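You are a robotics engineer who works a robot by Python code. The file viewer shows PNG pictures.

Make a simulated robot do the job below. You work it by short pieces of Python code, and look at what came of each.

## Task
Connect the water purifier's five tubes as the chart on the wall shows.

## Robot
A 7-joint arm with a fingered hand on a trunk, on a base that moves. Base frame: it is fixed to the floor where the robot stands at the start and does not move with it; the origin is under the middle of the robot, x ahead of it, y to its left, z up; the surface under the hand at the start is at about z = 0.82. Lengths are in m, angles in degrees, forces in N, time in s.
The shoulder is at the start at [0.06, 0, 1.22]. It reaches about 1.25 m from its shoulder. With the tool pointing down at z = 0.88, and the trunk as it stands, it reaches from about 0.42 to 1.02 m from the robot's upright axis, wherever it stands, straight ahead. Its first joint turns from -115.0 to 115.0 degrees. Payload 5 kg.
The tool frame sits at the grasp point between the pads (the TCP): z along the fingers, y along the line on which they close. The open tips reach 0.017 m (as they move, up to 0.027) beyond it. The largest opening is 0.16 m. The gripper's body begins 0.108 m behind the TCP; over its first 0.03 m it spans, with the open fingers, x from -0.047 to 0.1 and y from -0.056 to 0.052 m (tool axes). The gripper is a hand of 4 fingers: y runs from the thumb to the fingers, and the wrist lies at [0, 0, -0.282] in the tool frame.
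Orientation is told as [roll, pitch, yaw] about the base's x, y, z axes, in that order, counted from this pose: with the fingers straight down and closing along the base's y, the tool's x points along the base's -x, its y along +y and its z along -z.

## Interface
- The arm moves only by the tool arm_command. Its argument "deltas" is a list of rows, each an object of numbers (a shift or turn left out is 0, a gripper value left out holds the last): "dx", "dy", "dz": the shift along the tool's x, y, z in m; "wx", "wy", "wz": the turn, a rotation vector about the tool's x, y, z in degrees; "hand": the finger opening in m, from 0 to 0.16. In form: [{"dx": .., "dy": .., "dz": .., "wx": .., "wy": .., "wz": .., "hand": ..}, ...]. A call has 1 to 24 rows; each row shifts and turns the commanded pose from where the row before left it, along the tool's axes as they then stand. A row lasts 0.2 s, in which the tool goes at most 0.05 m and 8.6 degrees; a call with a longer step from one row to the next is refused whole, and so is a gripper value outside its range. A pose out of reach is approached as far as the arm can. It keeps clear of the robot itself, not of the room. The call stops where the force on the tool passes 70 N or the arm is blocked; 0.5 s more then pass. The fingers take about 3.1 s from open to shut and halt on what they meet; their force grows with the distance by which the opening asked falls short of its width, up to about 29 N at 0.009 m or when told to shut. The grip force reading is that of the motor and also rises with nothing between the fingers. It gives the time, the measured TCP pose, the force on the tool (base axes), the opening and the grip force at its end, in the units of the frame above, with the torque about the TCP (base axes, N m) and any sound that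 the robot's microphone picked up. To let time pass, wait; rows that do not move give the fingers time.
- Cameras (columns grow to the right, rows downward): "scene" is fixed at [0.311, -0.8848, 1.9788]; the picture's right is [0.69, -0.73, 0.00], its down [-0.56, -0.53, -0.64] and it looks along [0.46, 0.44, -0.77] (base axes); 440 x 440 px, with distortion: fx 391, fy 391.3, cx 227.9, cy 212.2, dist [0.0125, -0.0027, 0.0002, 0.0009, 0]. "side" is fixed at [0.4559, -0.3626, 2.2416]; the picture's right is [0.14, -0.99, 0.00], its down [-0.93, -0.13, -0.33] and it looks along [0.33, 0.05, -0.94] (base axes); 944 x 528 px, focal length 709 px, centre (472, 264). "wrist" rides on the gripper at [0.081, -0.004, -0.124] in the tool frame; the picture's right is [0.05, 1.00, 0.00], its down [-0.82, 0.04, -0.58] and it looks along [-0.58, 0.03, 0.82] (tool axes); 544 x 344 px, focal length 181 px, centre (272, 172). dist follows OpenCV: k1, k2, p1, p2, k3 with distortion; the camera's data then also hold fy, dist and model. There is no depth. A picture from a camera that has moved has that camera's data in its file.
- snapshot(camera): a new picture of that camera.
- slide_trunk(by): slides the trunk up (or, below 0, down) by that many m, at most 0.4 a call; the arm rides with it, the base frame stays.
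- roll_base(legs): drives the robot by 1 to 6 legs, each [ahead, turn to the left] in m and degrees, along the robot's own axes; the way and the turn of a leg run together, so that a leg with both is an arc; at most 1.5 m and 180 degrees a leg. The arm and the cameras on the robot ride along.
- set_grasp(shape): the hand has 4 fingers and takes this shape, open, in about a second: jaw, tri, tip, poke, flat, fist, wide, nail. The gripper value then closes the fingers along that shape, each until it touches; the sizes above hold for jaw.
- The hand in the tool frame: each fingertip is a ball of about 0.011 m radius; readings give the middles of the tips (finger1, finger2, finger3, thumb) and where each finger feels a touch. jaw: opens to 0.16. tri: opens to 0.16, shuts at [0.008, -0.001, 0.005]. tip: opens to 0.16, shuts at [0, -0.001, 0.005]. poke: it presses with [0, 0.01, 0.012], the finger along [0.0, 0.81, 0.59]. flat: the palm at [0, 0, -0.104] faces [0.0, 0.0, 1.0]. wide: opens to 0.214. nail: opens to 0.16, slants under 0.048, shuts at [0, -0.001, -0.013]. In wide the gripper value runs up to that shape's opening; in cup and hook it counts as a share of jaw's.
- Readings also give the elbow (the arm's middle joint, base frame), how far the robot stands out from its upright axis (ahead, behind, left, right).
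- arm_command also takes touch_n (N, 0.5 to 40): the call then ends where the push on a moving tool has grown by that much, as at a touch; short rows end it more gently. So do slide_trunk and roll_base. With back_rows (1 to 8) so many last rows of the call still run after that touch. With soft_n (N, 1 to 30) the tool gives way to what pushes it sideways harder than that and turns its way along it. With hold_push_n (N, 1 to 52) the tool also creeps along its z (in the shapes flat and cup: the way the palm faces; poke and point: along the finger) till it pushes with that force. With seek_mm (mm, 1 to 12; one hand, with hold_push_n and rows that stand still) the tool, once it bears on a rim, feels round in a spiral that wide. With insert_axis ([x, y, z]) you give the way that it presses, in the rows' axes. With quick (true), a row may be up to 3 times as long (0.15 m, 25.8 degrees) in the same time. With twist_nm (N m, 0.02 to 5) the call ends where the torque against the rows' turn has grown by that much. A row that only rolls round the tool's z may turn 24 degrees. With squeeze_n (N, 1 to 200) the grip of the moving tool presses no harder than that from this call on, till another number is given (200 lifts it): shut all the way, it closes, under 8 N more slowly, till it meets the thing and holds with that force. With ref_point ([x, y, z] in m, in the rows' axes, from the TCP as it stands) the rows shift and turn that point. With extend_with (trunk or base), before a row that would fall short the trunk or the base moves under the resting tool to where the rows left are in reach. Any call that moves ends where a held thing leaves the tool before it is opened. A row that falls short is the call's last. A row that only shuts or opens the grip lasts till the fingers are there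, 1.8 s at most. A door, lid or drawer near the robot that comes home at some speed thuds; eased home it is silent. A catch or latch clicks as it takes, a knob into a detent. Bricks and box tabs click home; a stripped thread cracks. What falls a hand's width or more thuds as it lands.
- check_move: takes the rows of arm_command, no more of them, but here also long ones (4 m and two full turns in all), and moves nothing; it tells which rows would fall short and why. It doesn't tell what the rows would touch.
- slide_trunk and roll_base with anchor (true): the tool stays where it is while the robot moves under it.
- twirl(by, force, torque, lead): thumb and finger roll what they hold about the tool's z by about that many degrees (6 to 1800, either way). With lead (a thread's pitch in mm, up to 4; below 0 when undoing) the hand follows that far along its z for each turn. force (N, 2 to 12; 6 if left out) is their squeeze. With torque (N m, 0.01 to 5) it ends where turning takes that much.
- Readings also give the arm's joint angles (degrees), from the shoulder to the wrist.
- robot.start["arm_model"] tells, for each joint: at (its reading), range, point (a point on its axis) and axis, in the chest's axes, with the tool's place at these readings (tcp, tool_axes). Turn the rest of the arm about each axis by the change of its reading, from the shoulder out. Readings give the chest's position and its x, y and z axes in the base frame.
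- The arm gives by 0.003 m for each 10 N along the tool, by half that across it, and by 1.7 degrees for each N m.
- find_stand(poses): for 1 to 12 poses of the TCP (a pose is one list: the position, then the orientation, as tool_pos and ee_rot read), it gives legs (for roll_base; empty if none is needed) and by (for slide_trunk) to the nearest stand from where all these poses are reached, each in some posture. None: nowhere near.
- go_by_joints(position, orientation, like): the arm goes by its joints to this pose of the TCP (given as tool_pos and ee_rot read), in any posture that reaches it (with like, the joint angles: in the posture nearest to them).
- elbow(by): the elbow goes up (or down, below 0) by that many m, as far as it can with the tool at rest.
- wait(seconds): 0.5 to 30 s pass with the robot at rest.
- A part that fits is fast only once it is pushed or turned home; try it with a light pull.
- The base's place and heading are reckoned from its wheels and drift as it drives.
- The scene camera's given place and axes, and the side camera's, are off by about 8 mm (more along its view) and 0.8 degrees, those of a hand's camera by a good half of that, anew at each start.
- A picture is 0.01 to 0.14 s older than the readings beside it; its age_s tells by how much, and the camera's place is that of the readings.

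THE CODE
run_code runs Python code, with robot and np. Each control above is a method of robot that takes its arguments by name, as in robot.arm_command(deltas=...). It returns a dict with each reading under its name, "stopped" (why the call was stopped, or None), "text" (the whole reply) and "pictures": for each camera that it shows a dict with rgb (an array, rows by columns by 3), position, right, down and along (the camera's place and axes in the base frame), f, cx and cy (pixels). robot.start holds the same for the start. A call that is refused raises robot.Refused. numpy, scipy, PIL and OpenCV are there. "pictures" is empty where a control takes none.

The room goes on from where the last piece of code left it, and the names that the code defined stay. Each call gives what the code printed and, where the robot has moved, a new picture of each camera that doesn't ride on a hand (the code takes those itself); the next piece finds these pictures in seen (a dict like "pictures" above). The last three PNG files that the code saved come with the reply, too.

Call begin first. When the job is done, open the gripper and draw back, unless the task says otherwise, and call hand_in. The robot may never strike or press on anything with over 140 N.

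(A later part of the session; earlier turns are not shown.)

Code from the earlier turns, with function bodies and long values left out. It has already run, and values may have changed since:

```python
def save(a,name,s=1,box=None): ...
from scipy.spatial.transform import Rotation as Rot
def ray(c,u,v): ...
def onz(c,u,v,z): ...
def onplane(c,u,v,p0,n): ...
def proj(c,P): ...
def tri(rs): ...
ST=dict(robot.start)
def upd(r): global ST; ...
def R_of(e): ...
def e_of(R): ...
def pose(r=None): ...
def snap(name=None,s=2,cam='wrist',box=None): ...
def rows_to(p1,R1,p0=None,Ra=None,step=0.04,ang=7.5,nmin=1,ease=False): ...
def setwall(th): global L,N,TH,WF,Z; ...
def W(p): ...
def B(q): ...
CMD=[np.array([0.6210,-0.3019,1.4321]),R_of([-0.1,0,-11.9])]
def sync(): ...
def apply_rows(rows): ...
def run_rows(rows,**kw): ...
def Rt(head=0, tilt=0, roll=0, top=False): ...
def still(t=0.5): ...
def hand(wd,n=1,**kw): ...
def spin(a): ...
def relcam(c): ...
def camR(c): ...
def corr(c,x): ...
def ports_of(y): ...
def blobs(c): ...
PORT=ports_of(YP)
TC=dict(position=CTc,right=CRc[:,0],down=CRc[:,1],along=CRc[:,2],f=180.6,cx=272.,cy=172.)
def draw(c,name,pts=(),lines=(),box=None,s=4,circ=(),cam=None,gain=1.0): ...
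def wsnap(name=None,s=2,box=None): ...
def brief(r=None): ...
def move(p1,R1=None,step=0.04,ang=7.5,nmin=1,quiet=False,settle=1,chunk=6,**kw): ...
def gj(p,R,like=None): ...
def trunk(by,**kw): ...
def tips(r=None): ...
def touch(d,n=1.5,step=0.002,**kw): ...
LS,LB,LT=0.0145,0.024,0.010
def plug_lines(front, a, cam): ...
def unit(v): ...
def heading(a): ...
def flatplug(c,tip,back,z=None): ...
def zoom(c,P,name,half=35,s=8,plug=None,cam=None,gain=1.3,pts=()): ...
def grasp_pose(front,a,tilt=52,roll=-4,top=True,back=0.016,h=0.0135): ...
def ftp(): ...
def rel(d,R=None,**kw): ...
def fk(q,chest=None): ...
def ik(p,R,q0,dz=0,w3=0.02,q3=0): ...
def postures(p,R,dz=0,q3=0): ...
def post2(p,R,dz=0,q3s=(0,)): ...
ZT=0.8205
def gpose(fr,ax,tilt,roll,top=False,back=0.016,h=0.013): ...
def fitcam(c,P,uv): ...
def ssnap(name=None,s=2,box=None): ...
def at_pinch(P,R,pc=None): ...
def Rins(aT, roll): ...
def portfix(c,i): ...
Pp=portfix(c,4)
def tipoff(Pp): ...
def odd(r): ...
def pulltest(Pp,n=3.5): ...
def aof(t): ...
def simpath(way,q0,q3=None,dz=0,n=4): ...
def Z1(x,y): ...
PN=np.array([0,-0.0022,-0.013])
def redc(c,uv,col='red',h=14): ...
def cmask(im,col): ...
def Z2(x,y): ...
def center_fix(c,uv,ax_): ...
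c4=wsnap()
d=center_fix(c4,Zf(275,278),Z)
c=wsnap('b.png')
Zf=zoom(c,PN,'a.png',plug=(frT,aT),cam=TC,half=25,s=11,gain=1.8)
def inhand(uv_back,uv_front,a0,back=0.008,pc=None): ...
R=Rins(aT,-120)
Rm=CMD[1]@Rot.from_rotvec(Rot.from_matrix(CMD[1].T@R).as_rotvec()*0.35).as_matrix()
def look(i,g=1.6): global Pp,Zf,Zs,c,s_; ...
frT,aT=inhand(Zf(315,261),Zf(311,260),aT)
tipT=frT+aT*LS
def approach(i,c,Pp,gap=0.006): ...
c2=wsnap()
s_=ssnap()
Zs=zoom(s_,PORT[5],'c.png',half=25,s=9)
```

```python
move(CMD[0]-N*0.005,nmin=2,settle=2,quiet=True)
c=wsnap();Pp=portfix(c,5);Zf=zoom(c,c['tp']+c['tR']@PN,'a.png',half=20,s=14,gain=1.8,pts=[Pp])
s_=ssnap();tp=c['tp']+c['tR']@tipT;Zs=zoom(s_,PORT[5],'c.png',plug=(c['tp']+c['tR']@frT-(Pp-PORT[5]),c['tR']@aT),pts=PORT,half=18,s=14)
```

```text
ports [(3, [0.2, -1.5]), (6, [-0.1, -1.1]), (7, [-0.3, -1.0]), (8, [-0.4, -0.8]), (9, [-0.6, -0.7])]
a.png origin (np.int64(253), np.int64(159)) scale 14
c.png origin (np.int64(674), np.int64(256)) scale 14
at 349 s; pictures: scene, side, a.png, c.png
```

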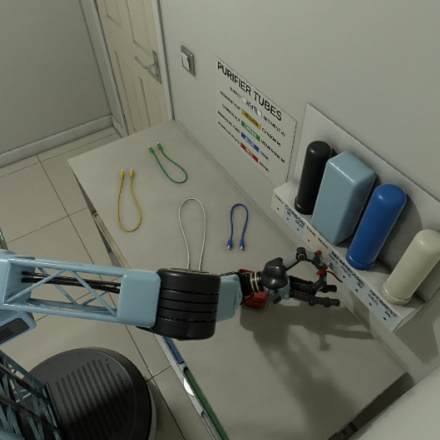

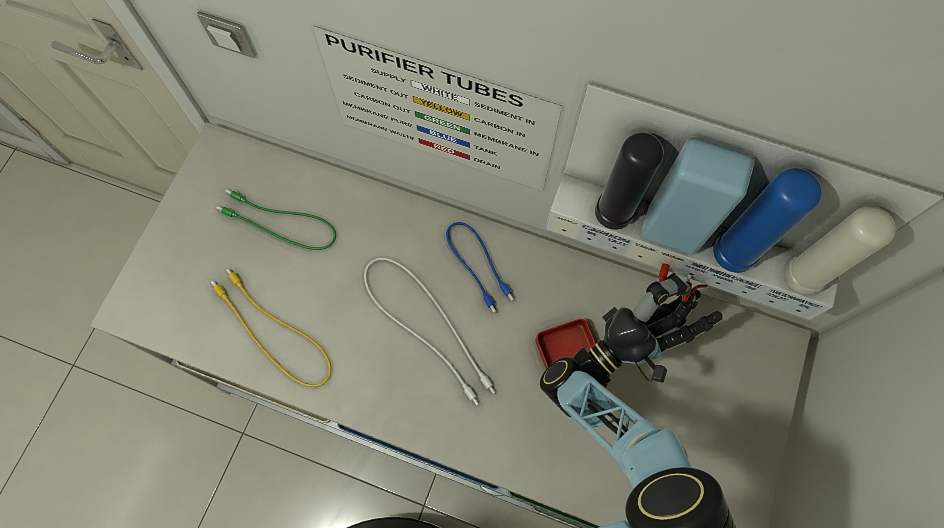

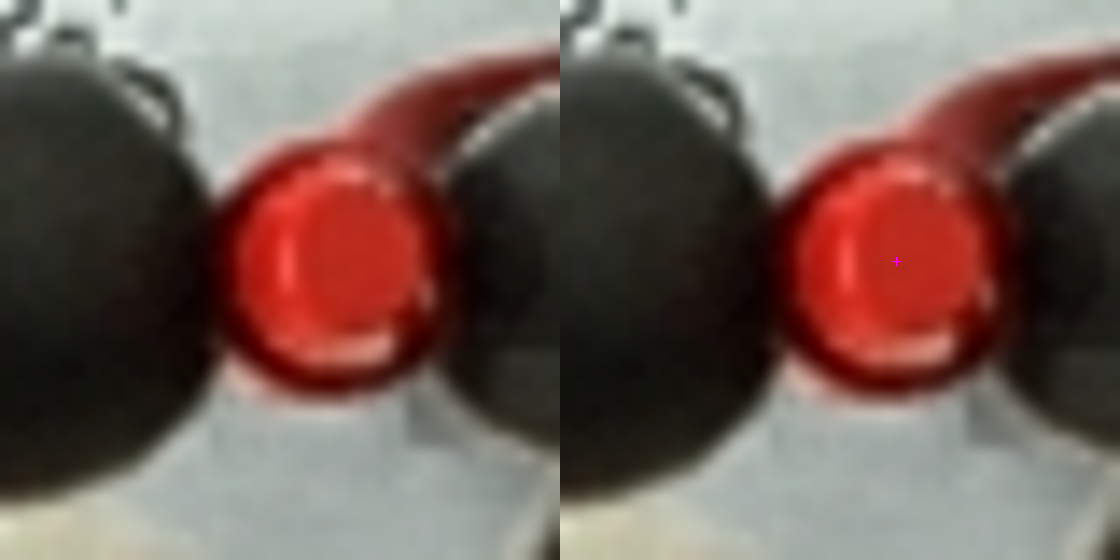

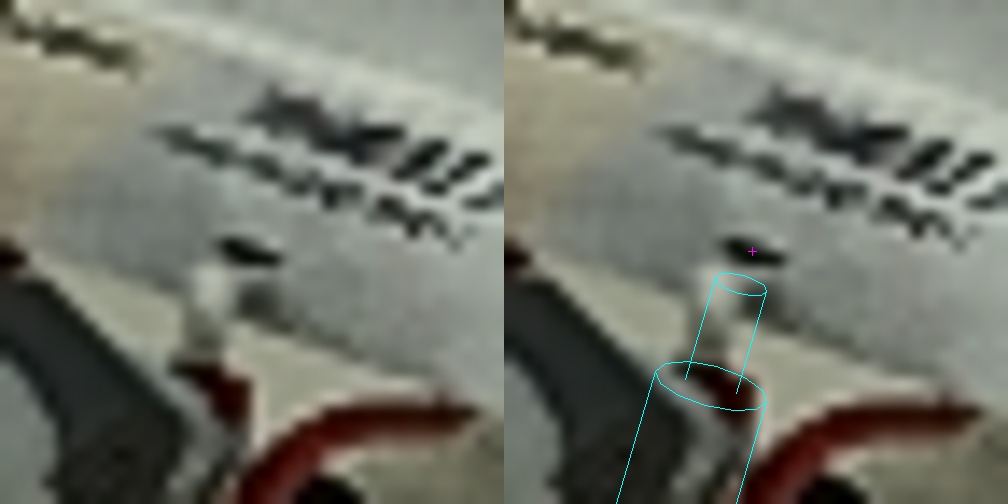

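```python
frT,aT=inhand(Zf(332,270),Zf(310,295),aT);tipT=frT+aT*LS
def aim(c,Pp,gap=0.006):
    a=c['tR']@aT;ax_=np.cross(a,N);dR=Rot.from_rotvec(unit(ax_)*np.arcsin(np.linalg.norm(ax_))).as_matrix()
    tp=c['tp']+c['tR']@tipT
    p_new=Pp-N*gap-dR@c['tR']@tipT
    move(CMD[0]+(p_new-c['tp']),dR@CMD[1],nmin=3,settle=2,quiet=True);print('before',tipoff(Pp))
aim(c,Pp)
c=wsnap();Pp=portfix(c,5);tp=c['tp']+c['tR']@tipT;print(W(tp-Pp)*1000)
d=Pp-tp;d-=N*(d@N)
if np.linalg.norm(d)>0.0006: move(CMD[0]+d,nmin=1,settle=2,quiet=True)
r=touch(N*0.012,3.5,step=0.001);brief();ftp();print(tipoff(Pp));odd(r)
s_=ssnap();Zs=zoom(s_,PORT[5],'c.png',half=18,s=14)
```

```text
front [-0.0106  0.0001 -0.001 ] axis [-0.658  -0.0043  0.753 ] t=48.8
before [-4.2 -0.8 -0.3]
ports [(3, [-0.5, -0.2]), (6, [0.1, -0.1]), (7, [0.3, 0.0]), (8, [0.5, 0.0]), (9, [0.7, 0.1])]
[-4.0159 -1.2413  0.1186]
t 352.9 W [ 1.0216 -0.4913  1.0488] F [-1.1 -0.1 -0.5] T [0.01 0.03 0.01] w 0.0103 ff 15.4 q [42.9, 87.6, 34.4, 92.3, -14.5, -102.5, 120.9] elb [ 0.6  -0.49  1.34] stop stopped in row 7: the force on the tool changed by as much as was asked; the commanded pose now lies on the row's line, as far along as the tool got
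   w 0.0103 ff 15.4 [[0.0304, 0.0952, 0.0036], [-0.0002, 0.0156, -0.0112], [-0.0301, 0.0949, 0.0037], [0.0006, -0.017, -0.0147]] [None, [0.0009, 0.0079, -0.0122], None, [-0.0005, -0.0063, -0.0142]]
[ 0.6  1.1 -1.4]
   >> ["stopped in row 7: the force on the tool changed by as much as was asked; the commanded pose now lies on the row's line, as far along as the tool got"]
c.png origin (np.int64(674), np.int64(256)) scale 14
at 353 s; pictures: scene, side, c.png
```

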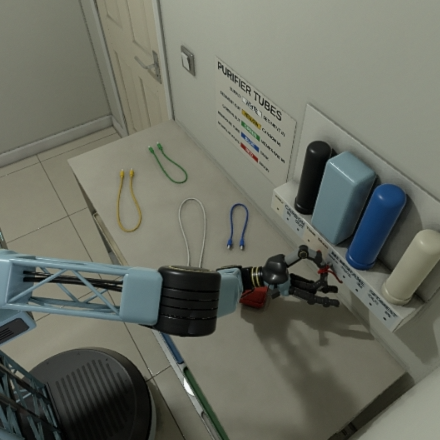

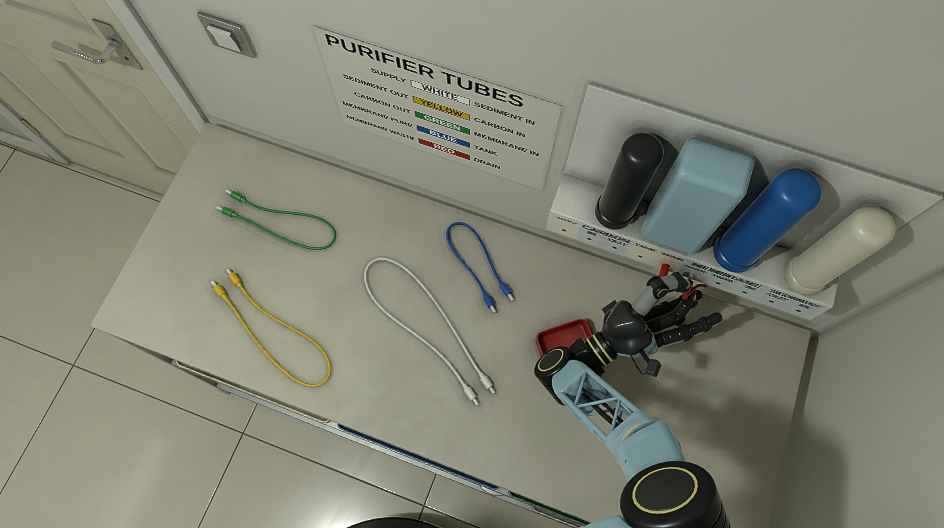

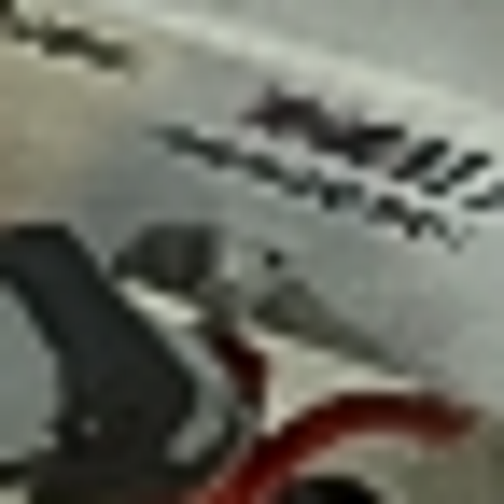

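```python
move(CMD[0]-N*0.0015-L*0.0012,nmin=1,settle=1,quiet=True)
def seek(n=14,mm=3):
    r=upd(robot.arm_command(deltas=[{}]*4,hold_push_n=n,seek_mm=mm,insert_axis=[float(v) for v in CMD[1].T@N],squeeze_n=27));sync()
    brief();ftp();print(tipoff(Pp));odd(r);return r
r=seek()
c2=wsnap();zoom(c2,c2['tp']+c2['tR']@PN,'a.png',plug=(c2['tp']+c2['tR']@frT,c2['tR']@aT),pts=[Pp],half=25,s=11,gain=1.6)
s_=ssnap();Zs=zoom(s_,PORT[5],'c.png',half=18,s=14)
```

```text
t 358.2 W [ 1.031  -0.4921  1.0482] F [-4.7 -0.2  1. ] T [ 0.03  0.03 -0.03] w 0.0093 ff 27.2 q [42.5, 87.8, 35.0, 90.9, -13.8, -101.0, 120.5] elb [ 0.6  -0.49  1.34] stop stopped in row 4: it sank and bears again, or is held from two sides; the commanded pose is now the measured one
   w 0.0093 ff 27.2 [[0.0301, 0.0936, 0.004], [0.0006, 0.0151, -0.0127], [-0.0298, 0.0938, 0.0042], [0.0002, -0.0158, -0.0158]] [None, [0.0007, 0.0072, -0.012], None, [-0.0007, -0.0071, -0.0127]]
[10.1  0.3 -2.1]
   >> ['the tool went since the first touch: [0.0065, -0.0008, -0.0003]', 'stopped in row 4: it sank and bears again, or is held from two sides; the commanded pose is now the measured one']
a.png origin (np.int64(248), np.int64(154)) scale 11
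c.png origin (np.int64(674), np.int64(256)) scale 14
at 358 s; pictures: scene, side, a.png, c.png
```

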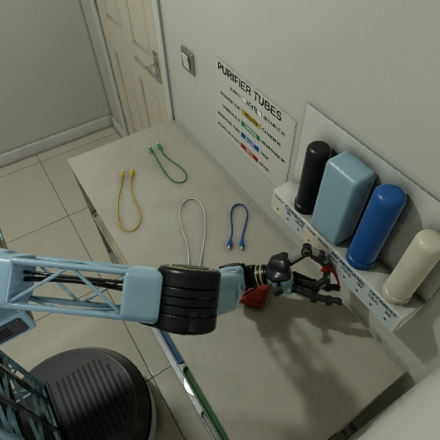

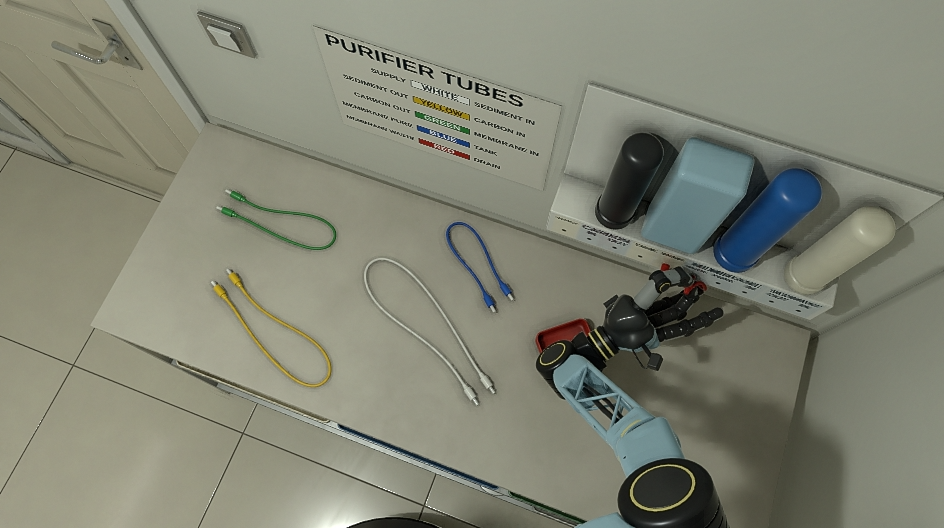

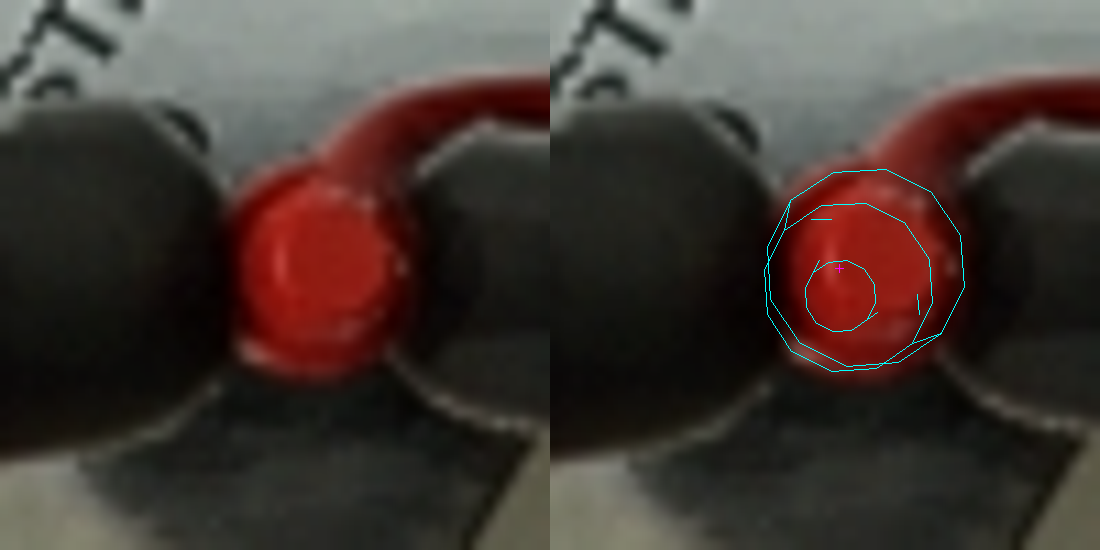

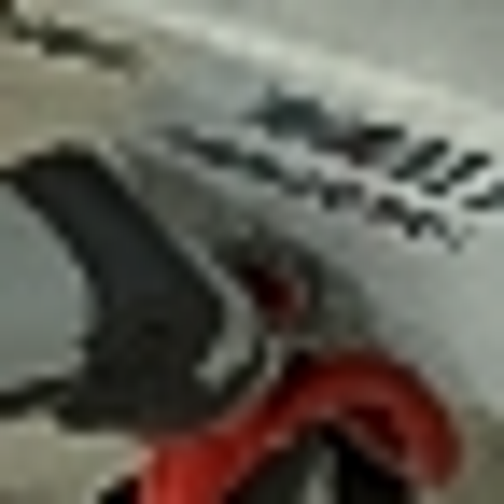

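```python
def pushhome(Pp,fmax=19,nmax=10):
    snapped=False
    for k in range(nmax):
        v=CMD[1].T@(N*0.001);r=run_rows([dict(dx=v[0],dy=v[1],dz=v[2])]*2+[{}])
        F=W(r['wrist_force']);h=[l for l in r['text'].split('\n') if l.startswith('heard')]
        print('   push F',F.round(1),tipoff(Pp),'w',r['gripper_width'],r['finger_force'],h)
        snapped|=bool(h)
        if r['stopped'] or F[0]<-fmax or (snapped and F[0]<-14): break
    ftp();return snapped
ok=pushhome(Pp)
if ok: pulltest(Pp)
s_=ssnap();Zs=zoom(s_,PORT[5],'c.png',half=25,s=10)
```

```text
push F [-10.5   0.4   0.9] [10.4  0.3 -2. ] w 0.0095 27.5 []
   push F [-13.3  -0.2   2.6] [10.6  0.2 -1.9] w 0.0098 27.5 []
   push F [-11.8   0.5   2.9] [14.7 -0.1 -2. ] w 0.0098 27.3 ['heard: snap']
   push F [-13.5   0.6   4.9] [15.   0.9 -0.8] w 0.0098 27.0 []
   push F [-17.7  -0.6   4.9] [15.2  0.8 -0.9] w 0.0103 26.9 []
   w 0.0103 ff 26.9 [[0.0301, 0.0936, 0.004], [0.0006, 0.0151, -0.0127], [-0.0298, 0.0938, 0.0042], [0.0001, -0.0166, -0.0143]] [None, [-0.0013, 0.0084, -0.0112], None, [-0.0016, -0.0062, -0.0108]]
   pull F -8.0 [15.   0.9 -0.9]
   pull F 0.1 [14.5  1.1 -1.1]
   pull F -0.5 [14.5  1.1 -1. ]
   pull F 2.9 [14.7 -0.5 -3.1]
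   pull F 3.5 [14.6 -0.5 -3.1]
   pull F 6.0 [14.2 -0.5 -3.4]
c.png origin (np.int64(667), np.int64(249)) scale 10
at 367 s; pictures: scene, side, c.png
```

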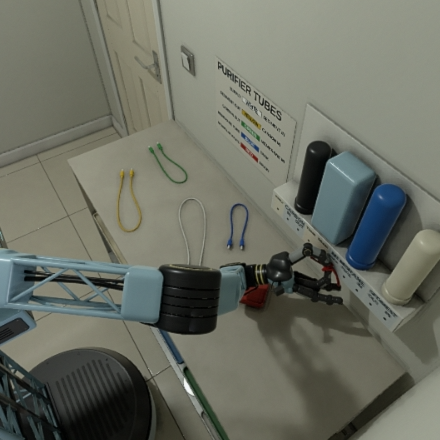

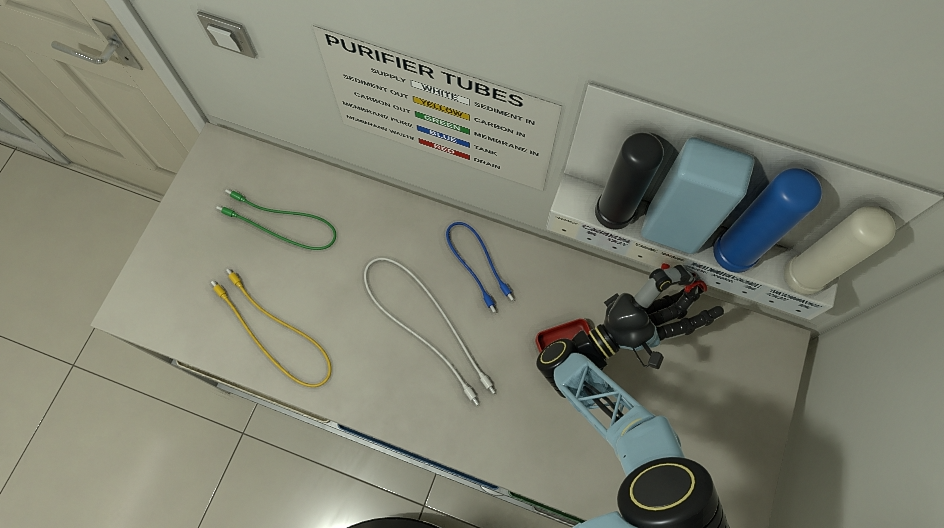

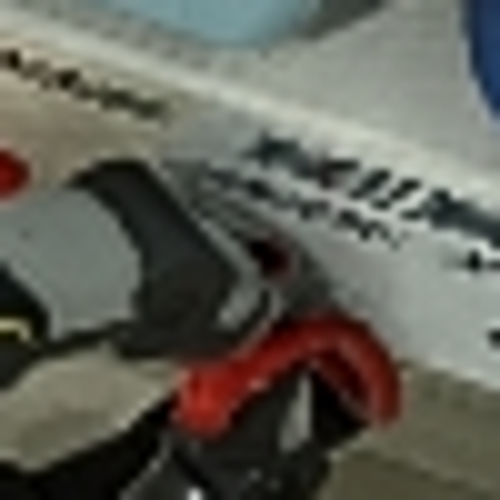

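```python
def release(d1,d2,wd=0.036):
    hand(wd,1);ftp();sync()
    r=touch(d1,4,step=0.004);brief()
    if not r['stopped']:
        r=touch(d2,4,step=0.005);brief()
    return r
zt=CMD[1][:,2].copy()
r=release(-N*0.03-zt*0.01,-N*0.05-zt*0.02)
still(1);c=wsnap('a.png')
```

```text
w 0.0376 ff 0.1 [[0.0306, 0.1241, -0.0155], [-0.0004, 0.0292, -0.0117], [-0.0305, 0.1244, -0.0152], [0.0, -0.031, -0.014]] None
t 371.7 W [ 0.9954 -0.4865  1.0444] F [-0.8 -0.9 -0.3] T [-0.    0.02  0.02] w 0.0369 ff 0.1 q [44.2, 87.4, 34.2, 96.1, -15.1, -105.0, 120.4] elb [ 0.59 -0.5   1.34] stop None
t 375.1 W [ 0.9317 -0.4749  1.0389] F [ 0.2  0.8 -0.9] T [-0.01  0.03 -0.02] w 0.0369 ff 0.0 q [46.7, 87.3, 32.2, 104.3, -17.6, -112.0, 120.1] elb [ 0.58 -0.52  1.34] stop None
at 376 s; pictures: scene, side, a.png
```

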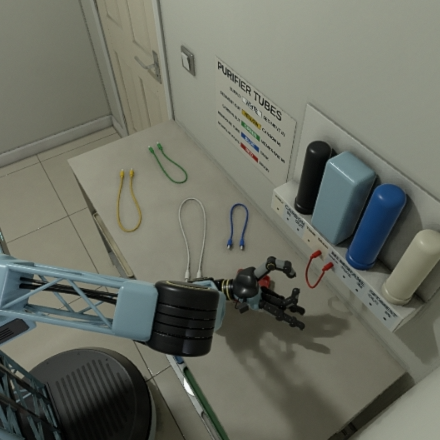

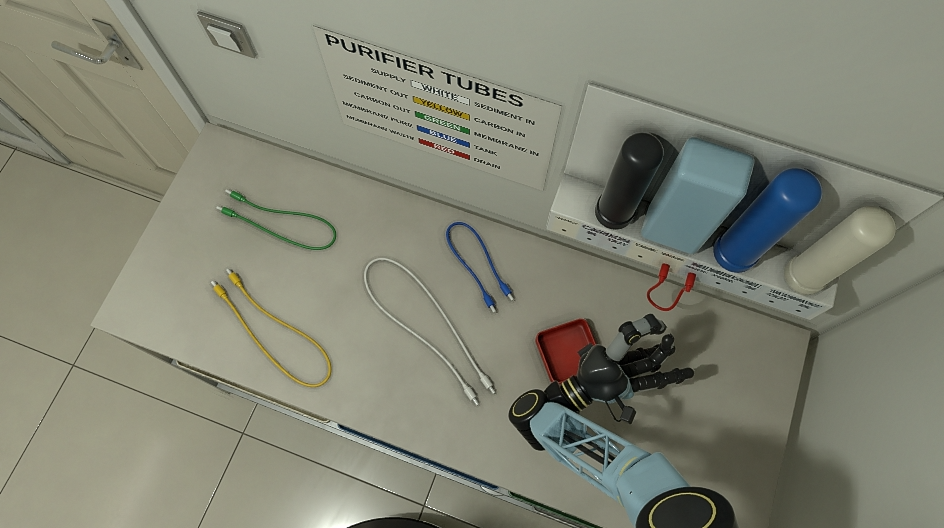

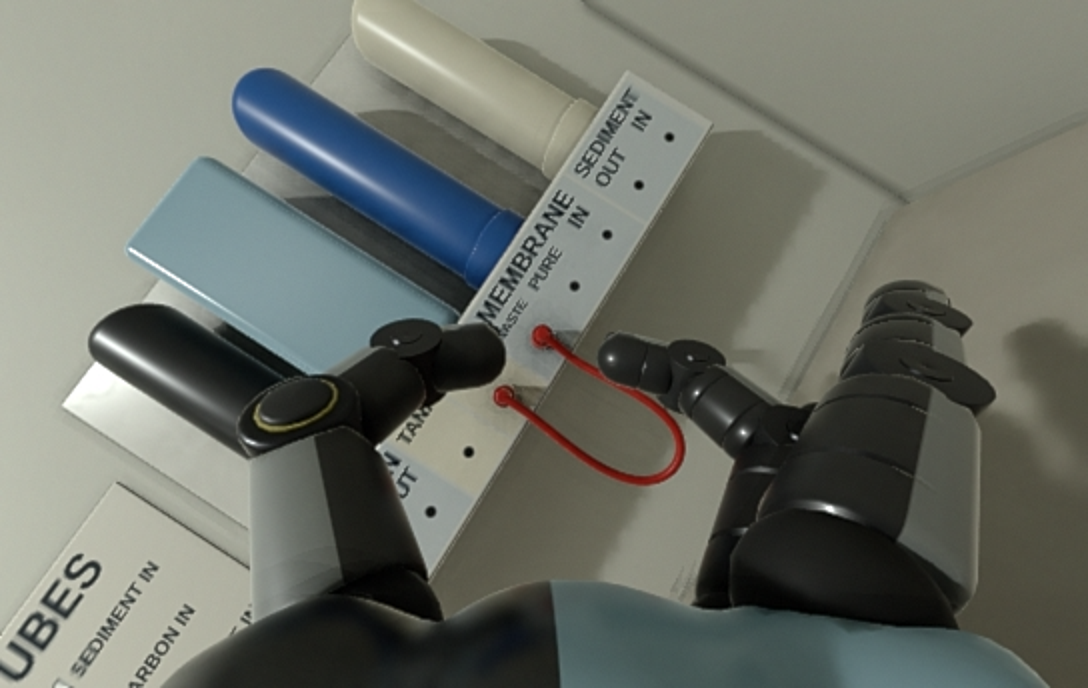

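```python
for dz in (0,-0.15):
 for i,r_ in ((6,-90),(9,-70),(9,-90),(9,-110)):
  for q3 in (-20,-45):
    q,e,P=ik(PORT[i]-N*0.02,Rins(aof(52),r_),np.array([10.,70,q3,90,-140,70,10]),dz,w3=0.5,q3=q3)
    print(dz,i,r_,q.round(0),'%.2f'%e,W(P[3]).round(2),W(P[5]).round(2))
print('rim');
for t in (10,30,52): 
    q,e,P=ik(B([0.93,-0.31,0.85]),Rt(-51,t,4),np.array([10.,70,0,90,-60,30,0]),0,w3=0.5,q3=0);print(t,q.round(0),e)
post2(B([0.93,-0.15,0.83]),Rt(-127,5))
```

```text
0 6 -90 [   1.   72.  -20.  100. -150.   73.   12.] 0.00 [ 0.7  -0.2   1.47] [ 0.8  -0.36  1.05]
0 6 -90 [ -18.   84.  -45.  100. -141.   59.   34.] 0.00 [ 0.7  -0.05  1.37] [ 0.8  -0.36  1.05]
0 9 -70 [   3.   74.  -36.   93. -164.   52.   45.] 1.25 [ 0.7  -0.23  1.46] [ 0.81 -0.5   1.1 ]
0 9 -70 [  -5.   82.  -50.   93. -164.   50.   62.] 0.91 [ 0.72 -0.16  1.39] [ 0.8  -0.51  1.1 ]
0 9 -90 [  15.   74.  -20.   91. -162.   69.   13.] 0.00 [ 0.69 -0.31  1.45] [ 0.8  -0.5   1.05]
0 9 -90 [  -3.   85.  -45.   91. -152.   60.   36.] 0.00 [ 0.72 -0.18  1.37] [ 0.8  -0.5   1.05]
0 9 -110 [  16.   81.  -20.   85. -160.   81.   -2.] 0.00 [ 0.69 -0.32  1.39] [ 0.8  -0.51  0.99]
0 9 -110 [  -1.   91.  -45.   85. -142.   71.   17.] 0.00 [ 0.72 -0.19  1.31] [ 0.8  -0.51  0.99]
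-0.15 6 -90 [   2.   55.  -20.  109. -155.   67.    7.] 0.00 [ 0.65 -0.2   1.45] [ 0.8  -0.36  1.05]
-0.15 6 -90 [ -17.   66.  -45.  109. -151.   57.   28.] 0.00 [ 0.67 -0.06  1.38] [ 0.8  -0.36  1.05]
-0.15 9 -70 [  25.   51.   -5.   99. -164.   48.   11.] 2.34 [ 0.59 -0.35  1.48] [ 0.82 -0.49  1.11]
-0.15 9 -70 [  13.   53.  -20.   99. -164.   46.   23.] 2.64 [ 0.63 -0.28  1.47] [ 0.82 -0.49  1.1 ]
-0.15 9 -90 [   8.   61.  -28.   99. -164.   61.   17.] 0.36 [ 0.66 -0.26  1.41] [ 0.8  -0.5   1.04]
-0.15 9 -90 [  -3.   68.  -45.   99. -162.   57.   33.] 0.00 [ 0.69 -0.18  1.36] [ 0.8  -0.5   1.05]
-0.15 9 -110 [  14.   65.  -22.   96. -164.   77.   -2.] 0.03 [ 0.67 -0.3   1.38] [ 0.8  -0.51  0.99]
-0.15 9 -110 [  -2.   75.  -45.   96. -153.   70.   16.] 0.00 [ 0.71 -0.19  1.3 ] [ 0.8  -0.51  0.99]
rim
10 [ 10.  63.   0.  95. -17.  12. -32.] 1.0052777631690684e-12
30 [   4.   64.   -0.  103. -119.   22.   75.] 3.69875210787476e-12
52 [  -3.   70.   -0.  105. -127.   49.   91.] 4.922164395437581e-13
    [-3. 68.  0. 85. -8. 31. 47.] elb [ 0.7  -0.14  1.5 ]
at 376 s; pictures: none, as the robot has not moved
```

```python
move(B([0.85,-0.40,1.08]),Rt(-10,50,-90),quiet=True)
gj(B([0.82,-0.10,1.08]),Rt(-127,5),like=[-3,45,0,110,-8,25,47])
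trunk(0.08,anchor=True)
hand(0.16,0)
move(B([0.90,-0.13,0.90]),Rt(-127,5));still()
A1=wsnap('a.png')
```

```text
t 384.9 W [ 0.8192 -0.0991  1.0796] F [0.1 0.6 0. ] T [0.01 0.02 0.02] w 0.0369 ff 0.1 q [-13.0, 38.0, -5.6, 110.0, -0.5, 35.6, 45.5] elb [ 0.55 -0.1   1.73] stop None
t 386.8 W [ 0.8196 -0.0995  1.0793] F [-0.6 -0.5  0.3] T [-0.    0.01  0.03] w 0.0369 ff 0.0 q [-12.8, 45.7, -5.4, 109.1, 0.3, 28.8, 45.3] elb [ 0.59 -0.09  1.76] stop None
[-0.795, 0.195]
t 390.8 W [ 0.9004 -0.1294  0.9001] F [-0.4  0.4  0.7] T [ 0.02 -0.01  0.02] w 0.1599 ff 0.1 q [-8.2, 68.1, -4.4, 88.6, 1.3, 27.0, 42.4] elb [ 0.69 -0.11  1.59] stop None
   err [0.0004 0.0006 0.0001] 0.36
at 391 s; pictures: scene, side, a.png
```

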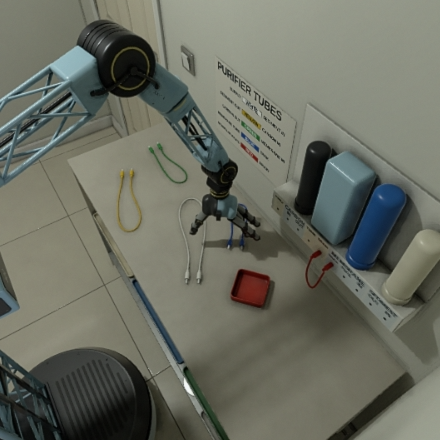

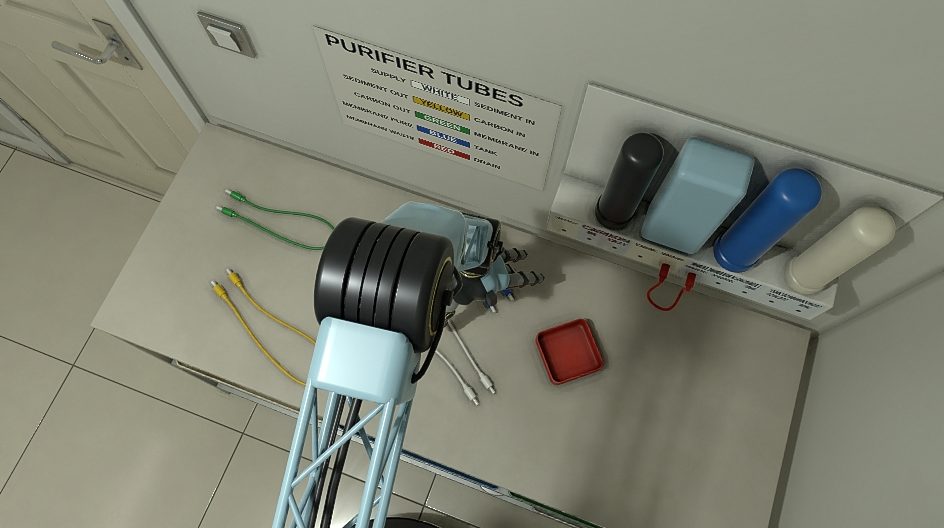

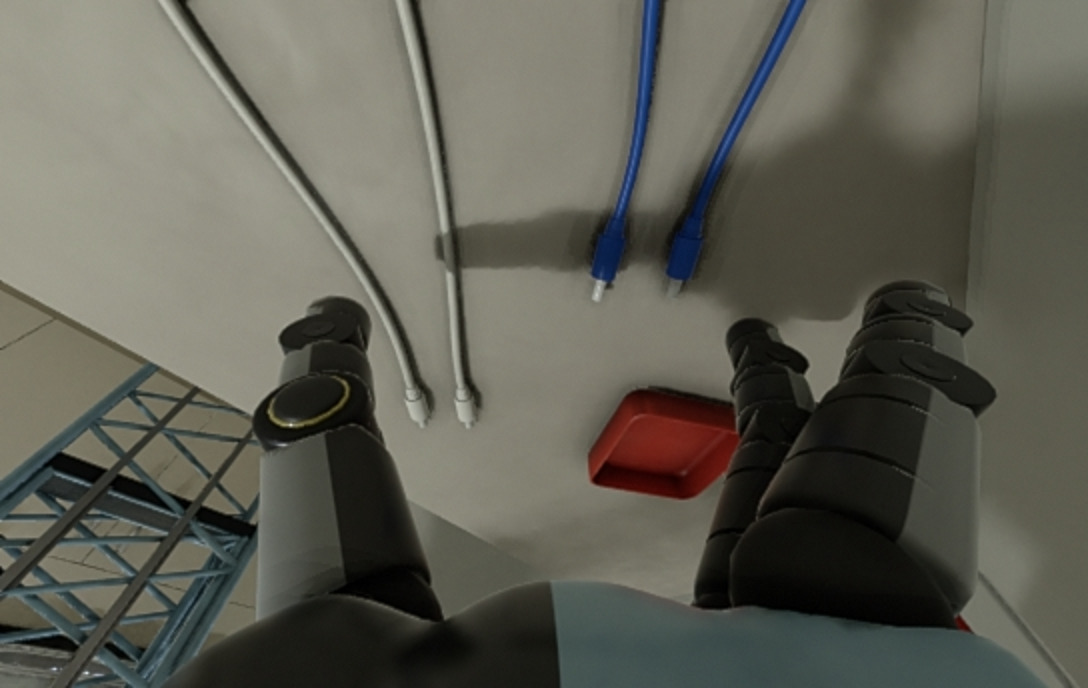

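```python
f1,a1_=flatplug(A1,(597/2,299/2),(611/2,237/2));f2_,a2_=flatplug(A1,(672/2,293/2),(688/2,238/2))
def sweep(fA,aA,fB,aB,dist=0.05,tilt=5,back=0.004,top=False):
    # fingertip 2 between the plugs, pushes B away from A
    a=unit(aA+aB);mid=(fA+fB)/2-a*back;d=fB-fA;d=unit(d-a*(d@a))
    R=Rt(heading(a),tilt,0,top);assert R[:,1]@d>0.9
    R=Rot.from_rotvec(R[:,0]*np.radians(5)).as_matrix()@R
    if R[2,1]>0: R=Rot.from_rotvec(R[:,0]*np.radians(-10)).as_matrix()@R
    ft=np.array(ST['fingertips'][1]);tg=np.array([mid[0],mid[1],ZT+0.0125])
    sync();move(tg+Z*0.03-R@ft,R,quiet=True);print(tips()[:,2])
    r=touch(-Z*0.03,2.0,step=0.002);print(tips()[1],r['stopped'],r.get('touch'))
    move(CMD[0]+d*dist,step=0.006,quiet=True)
    move(CMD[0]-d*0.012+Z*0.008,step=0.01,quiet=True)
    move(CMD[0]+Z*0.035,quiet=True)
sweep(f1,a1_,f2_,a2_)
hand(0.028,0)
g=f1-a1_*0.016
move([g[0],g[1],ZT+0.035],Rt(heading(a1_),5));still()
A1=wsnap('a.png')
```

```text
len 0.0413 front [ 0.9212 -0.1583  0.8285] head -129.9
len 0.0359 front [ 0.9595 -0.1819  0.8285] head -125.5
[0.8789 0.8626 0.885  0.8827]
[ 0.9416 -0.1666  0.8334] None None
t 403.8 W [ 0.9318 -0.1449  0.8563] F [0.1 0.  0.1] T [-0.02  0.01  0.01] w 0.0291 ff 0.1 q [-6.9, 74.5, -4.8, 79.9, 2.6, 29.6, 42.6] elb [ 0.71 -0.12  1.53] stop None
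   err [0.0004 0.0012 0.0008] 0.27
at 404 s; pictures: scene, side, a.png
```

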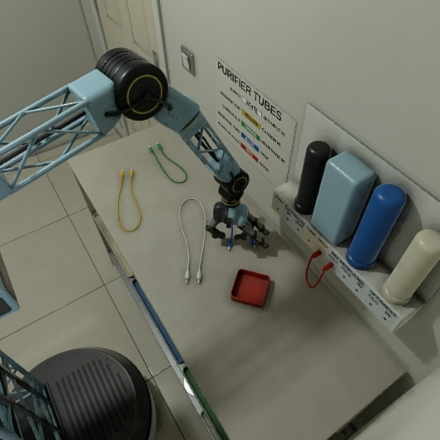

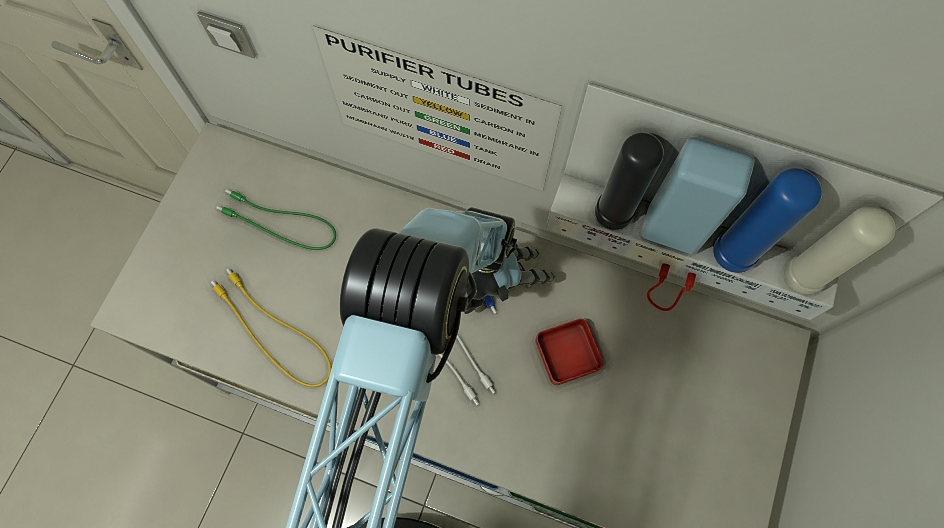

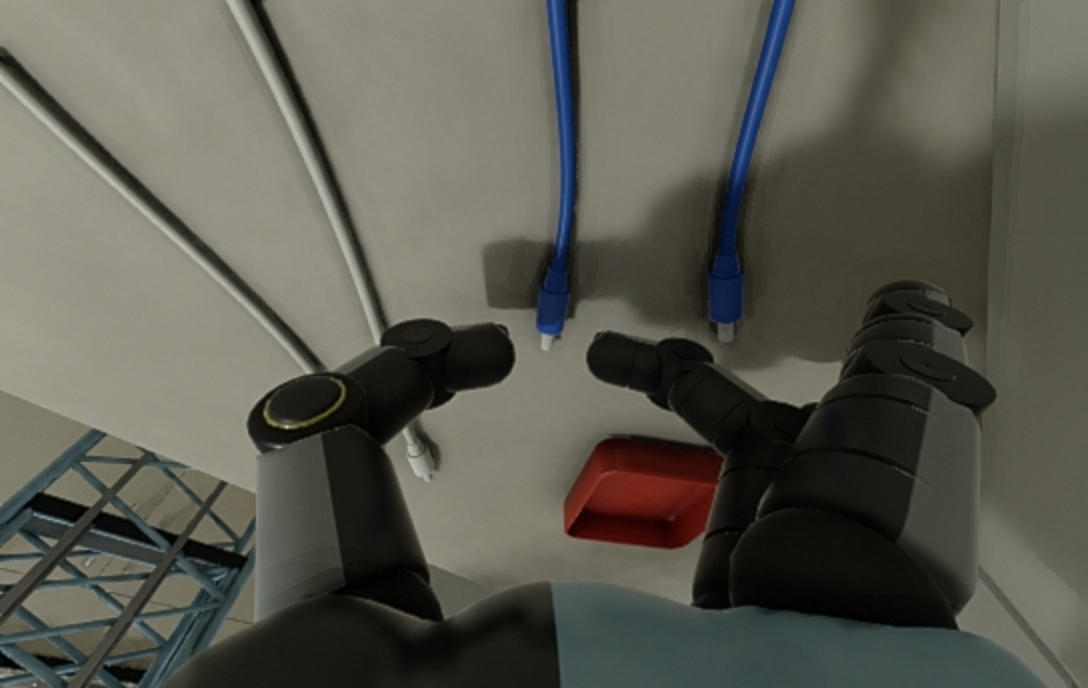

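```python
def prepick(fr,ax,top=False,back=0.016,tilt=0):
    global c,Zf
    p,R=gpose(fr,ax,tilt,0.0,top,back)
    sync();move(p+Z*0.014,R,quiet=True,step=0.02)
    r=touch(-Z*0.02,1.8,step=0.0015);print(r['stopped'] is not None,tips()[:,2],r.get('touch'))
    c=wsnap();Zf=zoom(c,fr-ax*0.01,'a.png',plug=(fr,ax),half=28,s=10,gain=1.7,pts=[c['tp']+c['tR']@np.array([0,-0.0015,-0.008])])
fr,ax=flatplug(A1,(546/2,346/2),(554/2,286/2))
prepick(fr,ax)
```

```text
len 0.0378 front [ 0.9228 -0.1548  0.8285] head -132.5
True [0.8342 0.8323 0.835  0.8328] [None, None, None, [0.0006, -0.0275, -0.0019]]
a.png origin (np.int64(245), np.int64(152)) scale 10
at 408 s; pictures: scene, side, a.png
```

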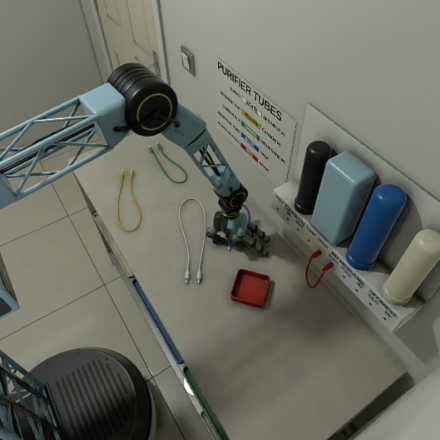

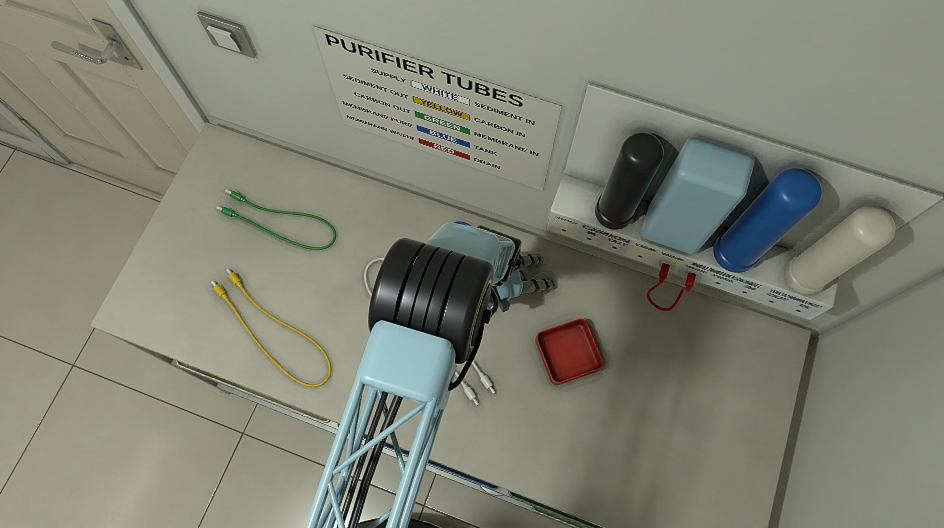

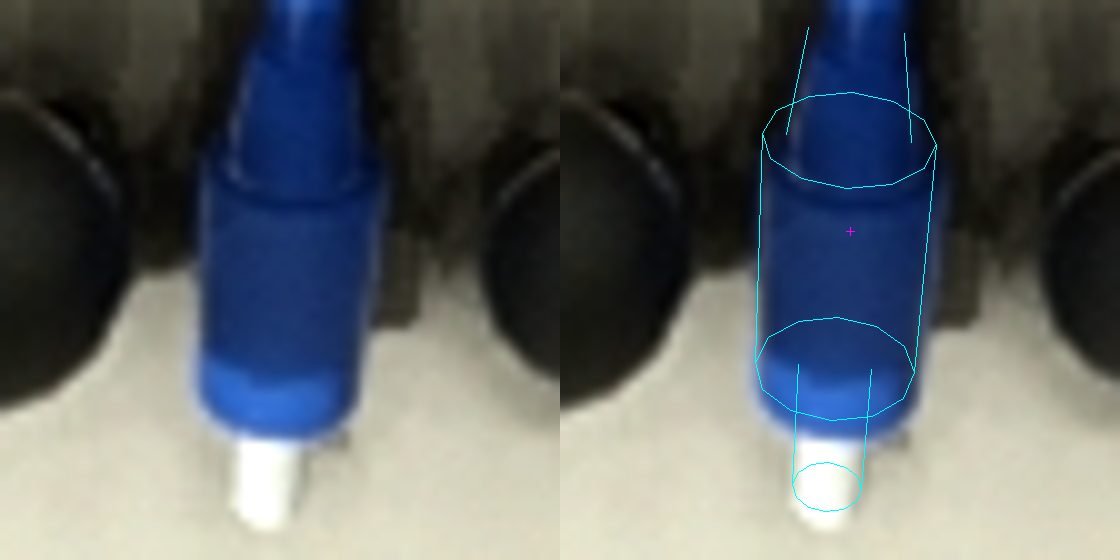

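```python
def closelift(h=0.05,sq=4):
    r=run_rows([{'hand':0.0}],squeeze_n=sq);ftp()
    r=run_rows([dict(zip(('dx','dy','dz'),map(float,CMD[1].T@Z*0.01)))]*int(round(h/0.01))+[{}]);ftp();sync()
    return ST['gripper_width']>0.005
move(CMD[0]+ax*0.001,nmin=1,quiet=True)
ok=closelift(0.06)
aT=aof(0);frT=np.array([-0.016,-0.0015,-0.008])
RF0=B([0.889,-0.2645,0.8506]);RF1=B([0.953,-0.343,0.8506]);rax=unit(RF1-RF0)
if ok:
    R=Rt(heading(rax),0,4)
    move(at_pinch(B([0.90,-0.22,0.90]),Rt(-90,0,2)),Rt(-90,0,2),step=0.025,quiet=True)
    move(at_pinch(RF0+rax*0.06+Z*0.035,R),R,step=0.025,settle=3);ftp()
    c=wsnap('b.png');draw(c,'a.png',lines=[(RF0,RF1)],box=(210,60,350,220),s=6,gain=1.7)
```

```text
w 0.0111 ff 3.6 [[0.0296, 0.1194, -0.0117], [0.0005, 0.0144, -0.0129], [-0.0303, 0.121, -0.0114], [0.0002, -0.0201, -0.0141]] [None, [0.0004, 0.0055, -0.0108], None, [-0.001, -0.0098, -0.0104]]
   w 0.0089 ff 4.2 [[0.0307, 0.1061, -0.0007], [0.0005, 0.0144, -0.0129], [-0.03, 0.1047, -0.0005], [0.0005, -0.0183, -0.0142]] [None, [0.0003, 0.0053, -0.0102], None, [-0.0003, -0.0094, -0.0096]]
t 416.1 W [ 0.9303 -0.3096  0.8717] F [ 0.5  0.2 -0.6] T [ 0.01 -0.03  0.  ] w 0.0089 ff 3.7 q [23.6, 73.0, 16.6, 84.8, -32.1, 23.9, -28.8] elb [ 0.67 -0.36  1.55] stop None
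   err [ 0.0009 -0.0006 -0.0011] 0.23
   w 0.0089 ff 3.7 [[0.0307, 0.1061, -0.0007], [0.0005, 0.0144, -0.0129], [-0.03, 0.1047, -0.0005], [0.0005, -0.0183, -0.0142]] [None, [0.0002, 0.005, -0.0099], None, [0.0, -0.0097, -0.0097]]
at 416 s; pictures: scene, side, b.png, a.png
```

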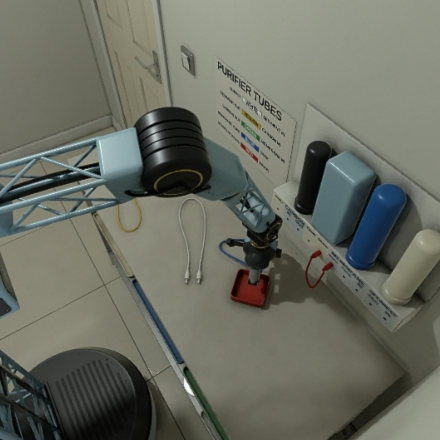

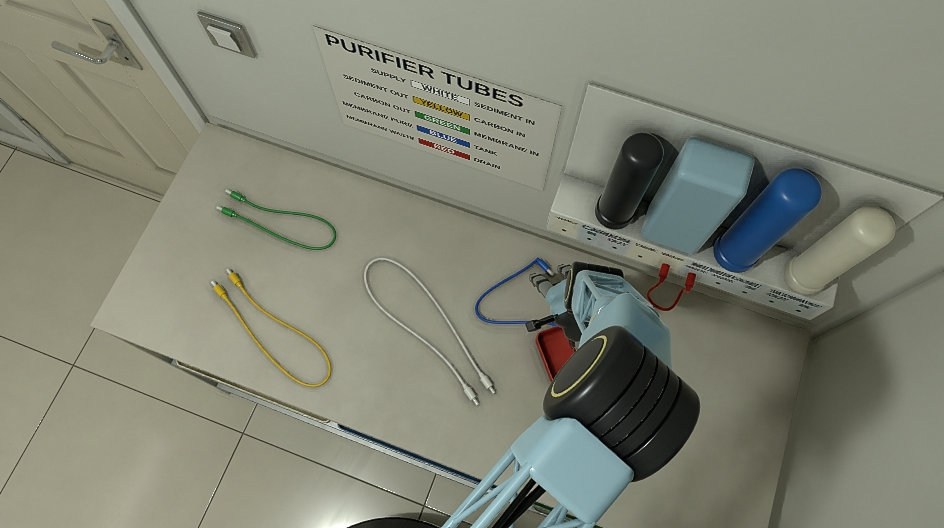

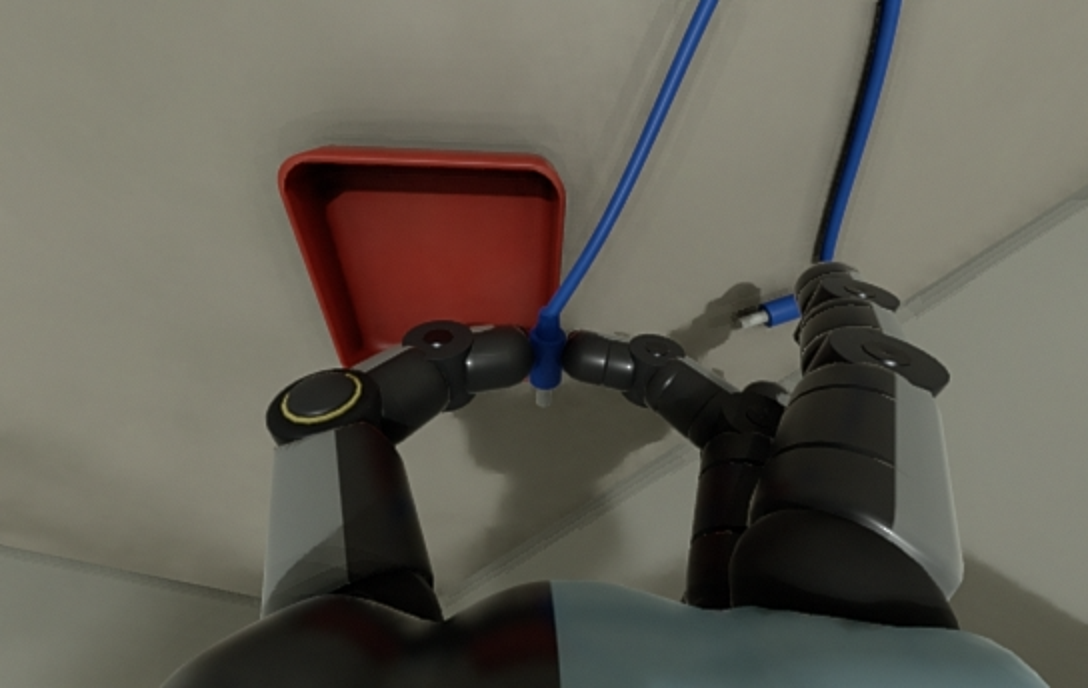

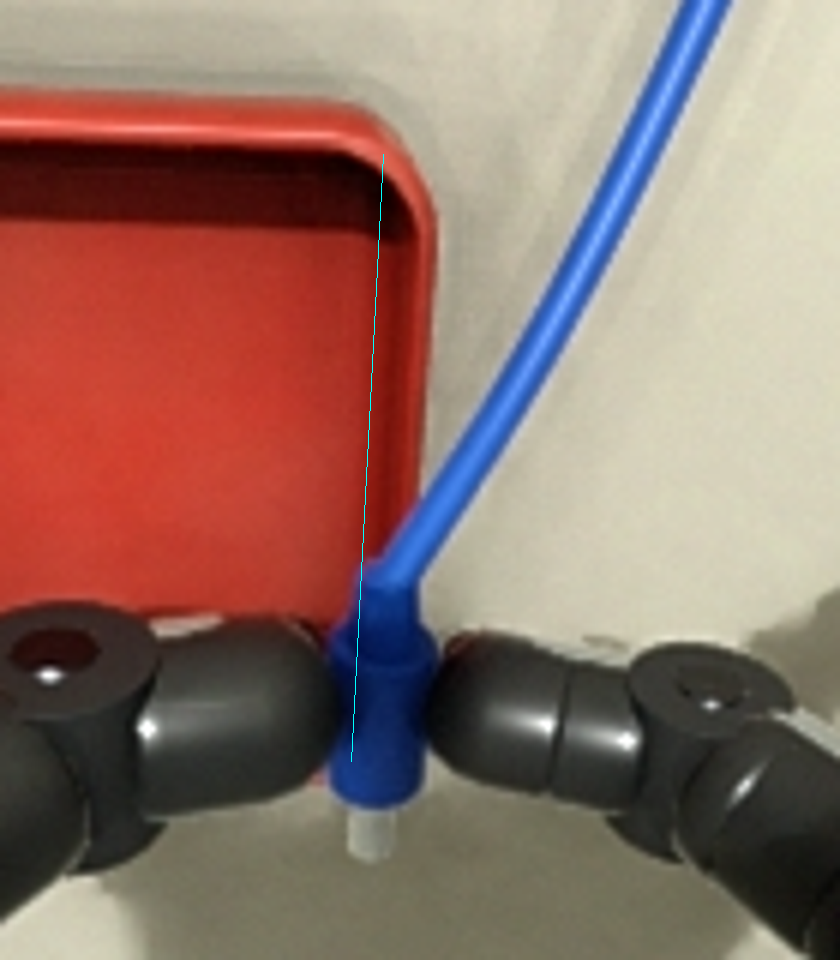

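```python
HR=0.8506
RF0=onz(c,210+427/6,60+240/6,HR);RF1=onz(c,210+411/6,60+490/6,HR);rax=unit(RF1-RF0);print(W(RF0),W(RF1),heading(rax))
print('rear rim at',(onz(c,210+300/6,60+135/6,HR)-RF0)@rax)
def rimdown(c,s=0.04,roll=4):
    gT=np.array([0,-0.0018,-0.008])
    R=Rt(heading(rax),0,roll);tg=RF0+rax*s+Z*0.007
    off=CMD[0]-c['tp']
    move(tg+Z*0.008-R@gT+off,R,step=0.012,quiet=True,settle=2)
    r=touch(-Z*0.014,1.5,step=0.001);p,R=pose();bc=p+R@gT
    print(r['stopped'] is not None,'lat %.4f z %.4f'%(np.cross(rax,bc-RF0)[2],bc[2]));ftp()
rimdown(c)
c=wsnap();draw(c,'a.png',lines=[(RF0,RF0+rax*0.07)],box=(230,120,320,220),s=7,gain=1.7)
```

```text
[ 0.9004 -0.2684  0.8506] [ 0.924  -0.2965  0.8506] -50.0401254510629
rear rim at -0.01227835151425912
True lat -0.0002 z 0.8567
   w 0.009 ff 4.3 [[0.0307, 0.1061, -0.0007], [0.0005, 0.0144, -0.0129], [-0.03, 0.1047, -0.0005], [0.0005, -0.0183, -0.0142]] [None, [0.0, 0.0051, -0.0098], None, [-0.0003, -0.0082, -0.0101]]
at 420 s; pictures: scene, side, a.png
```

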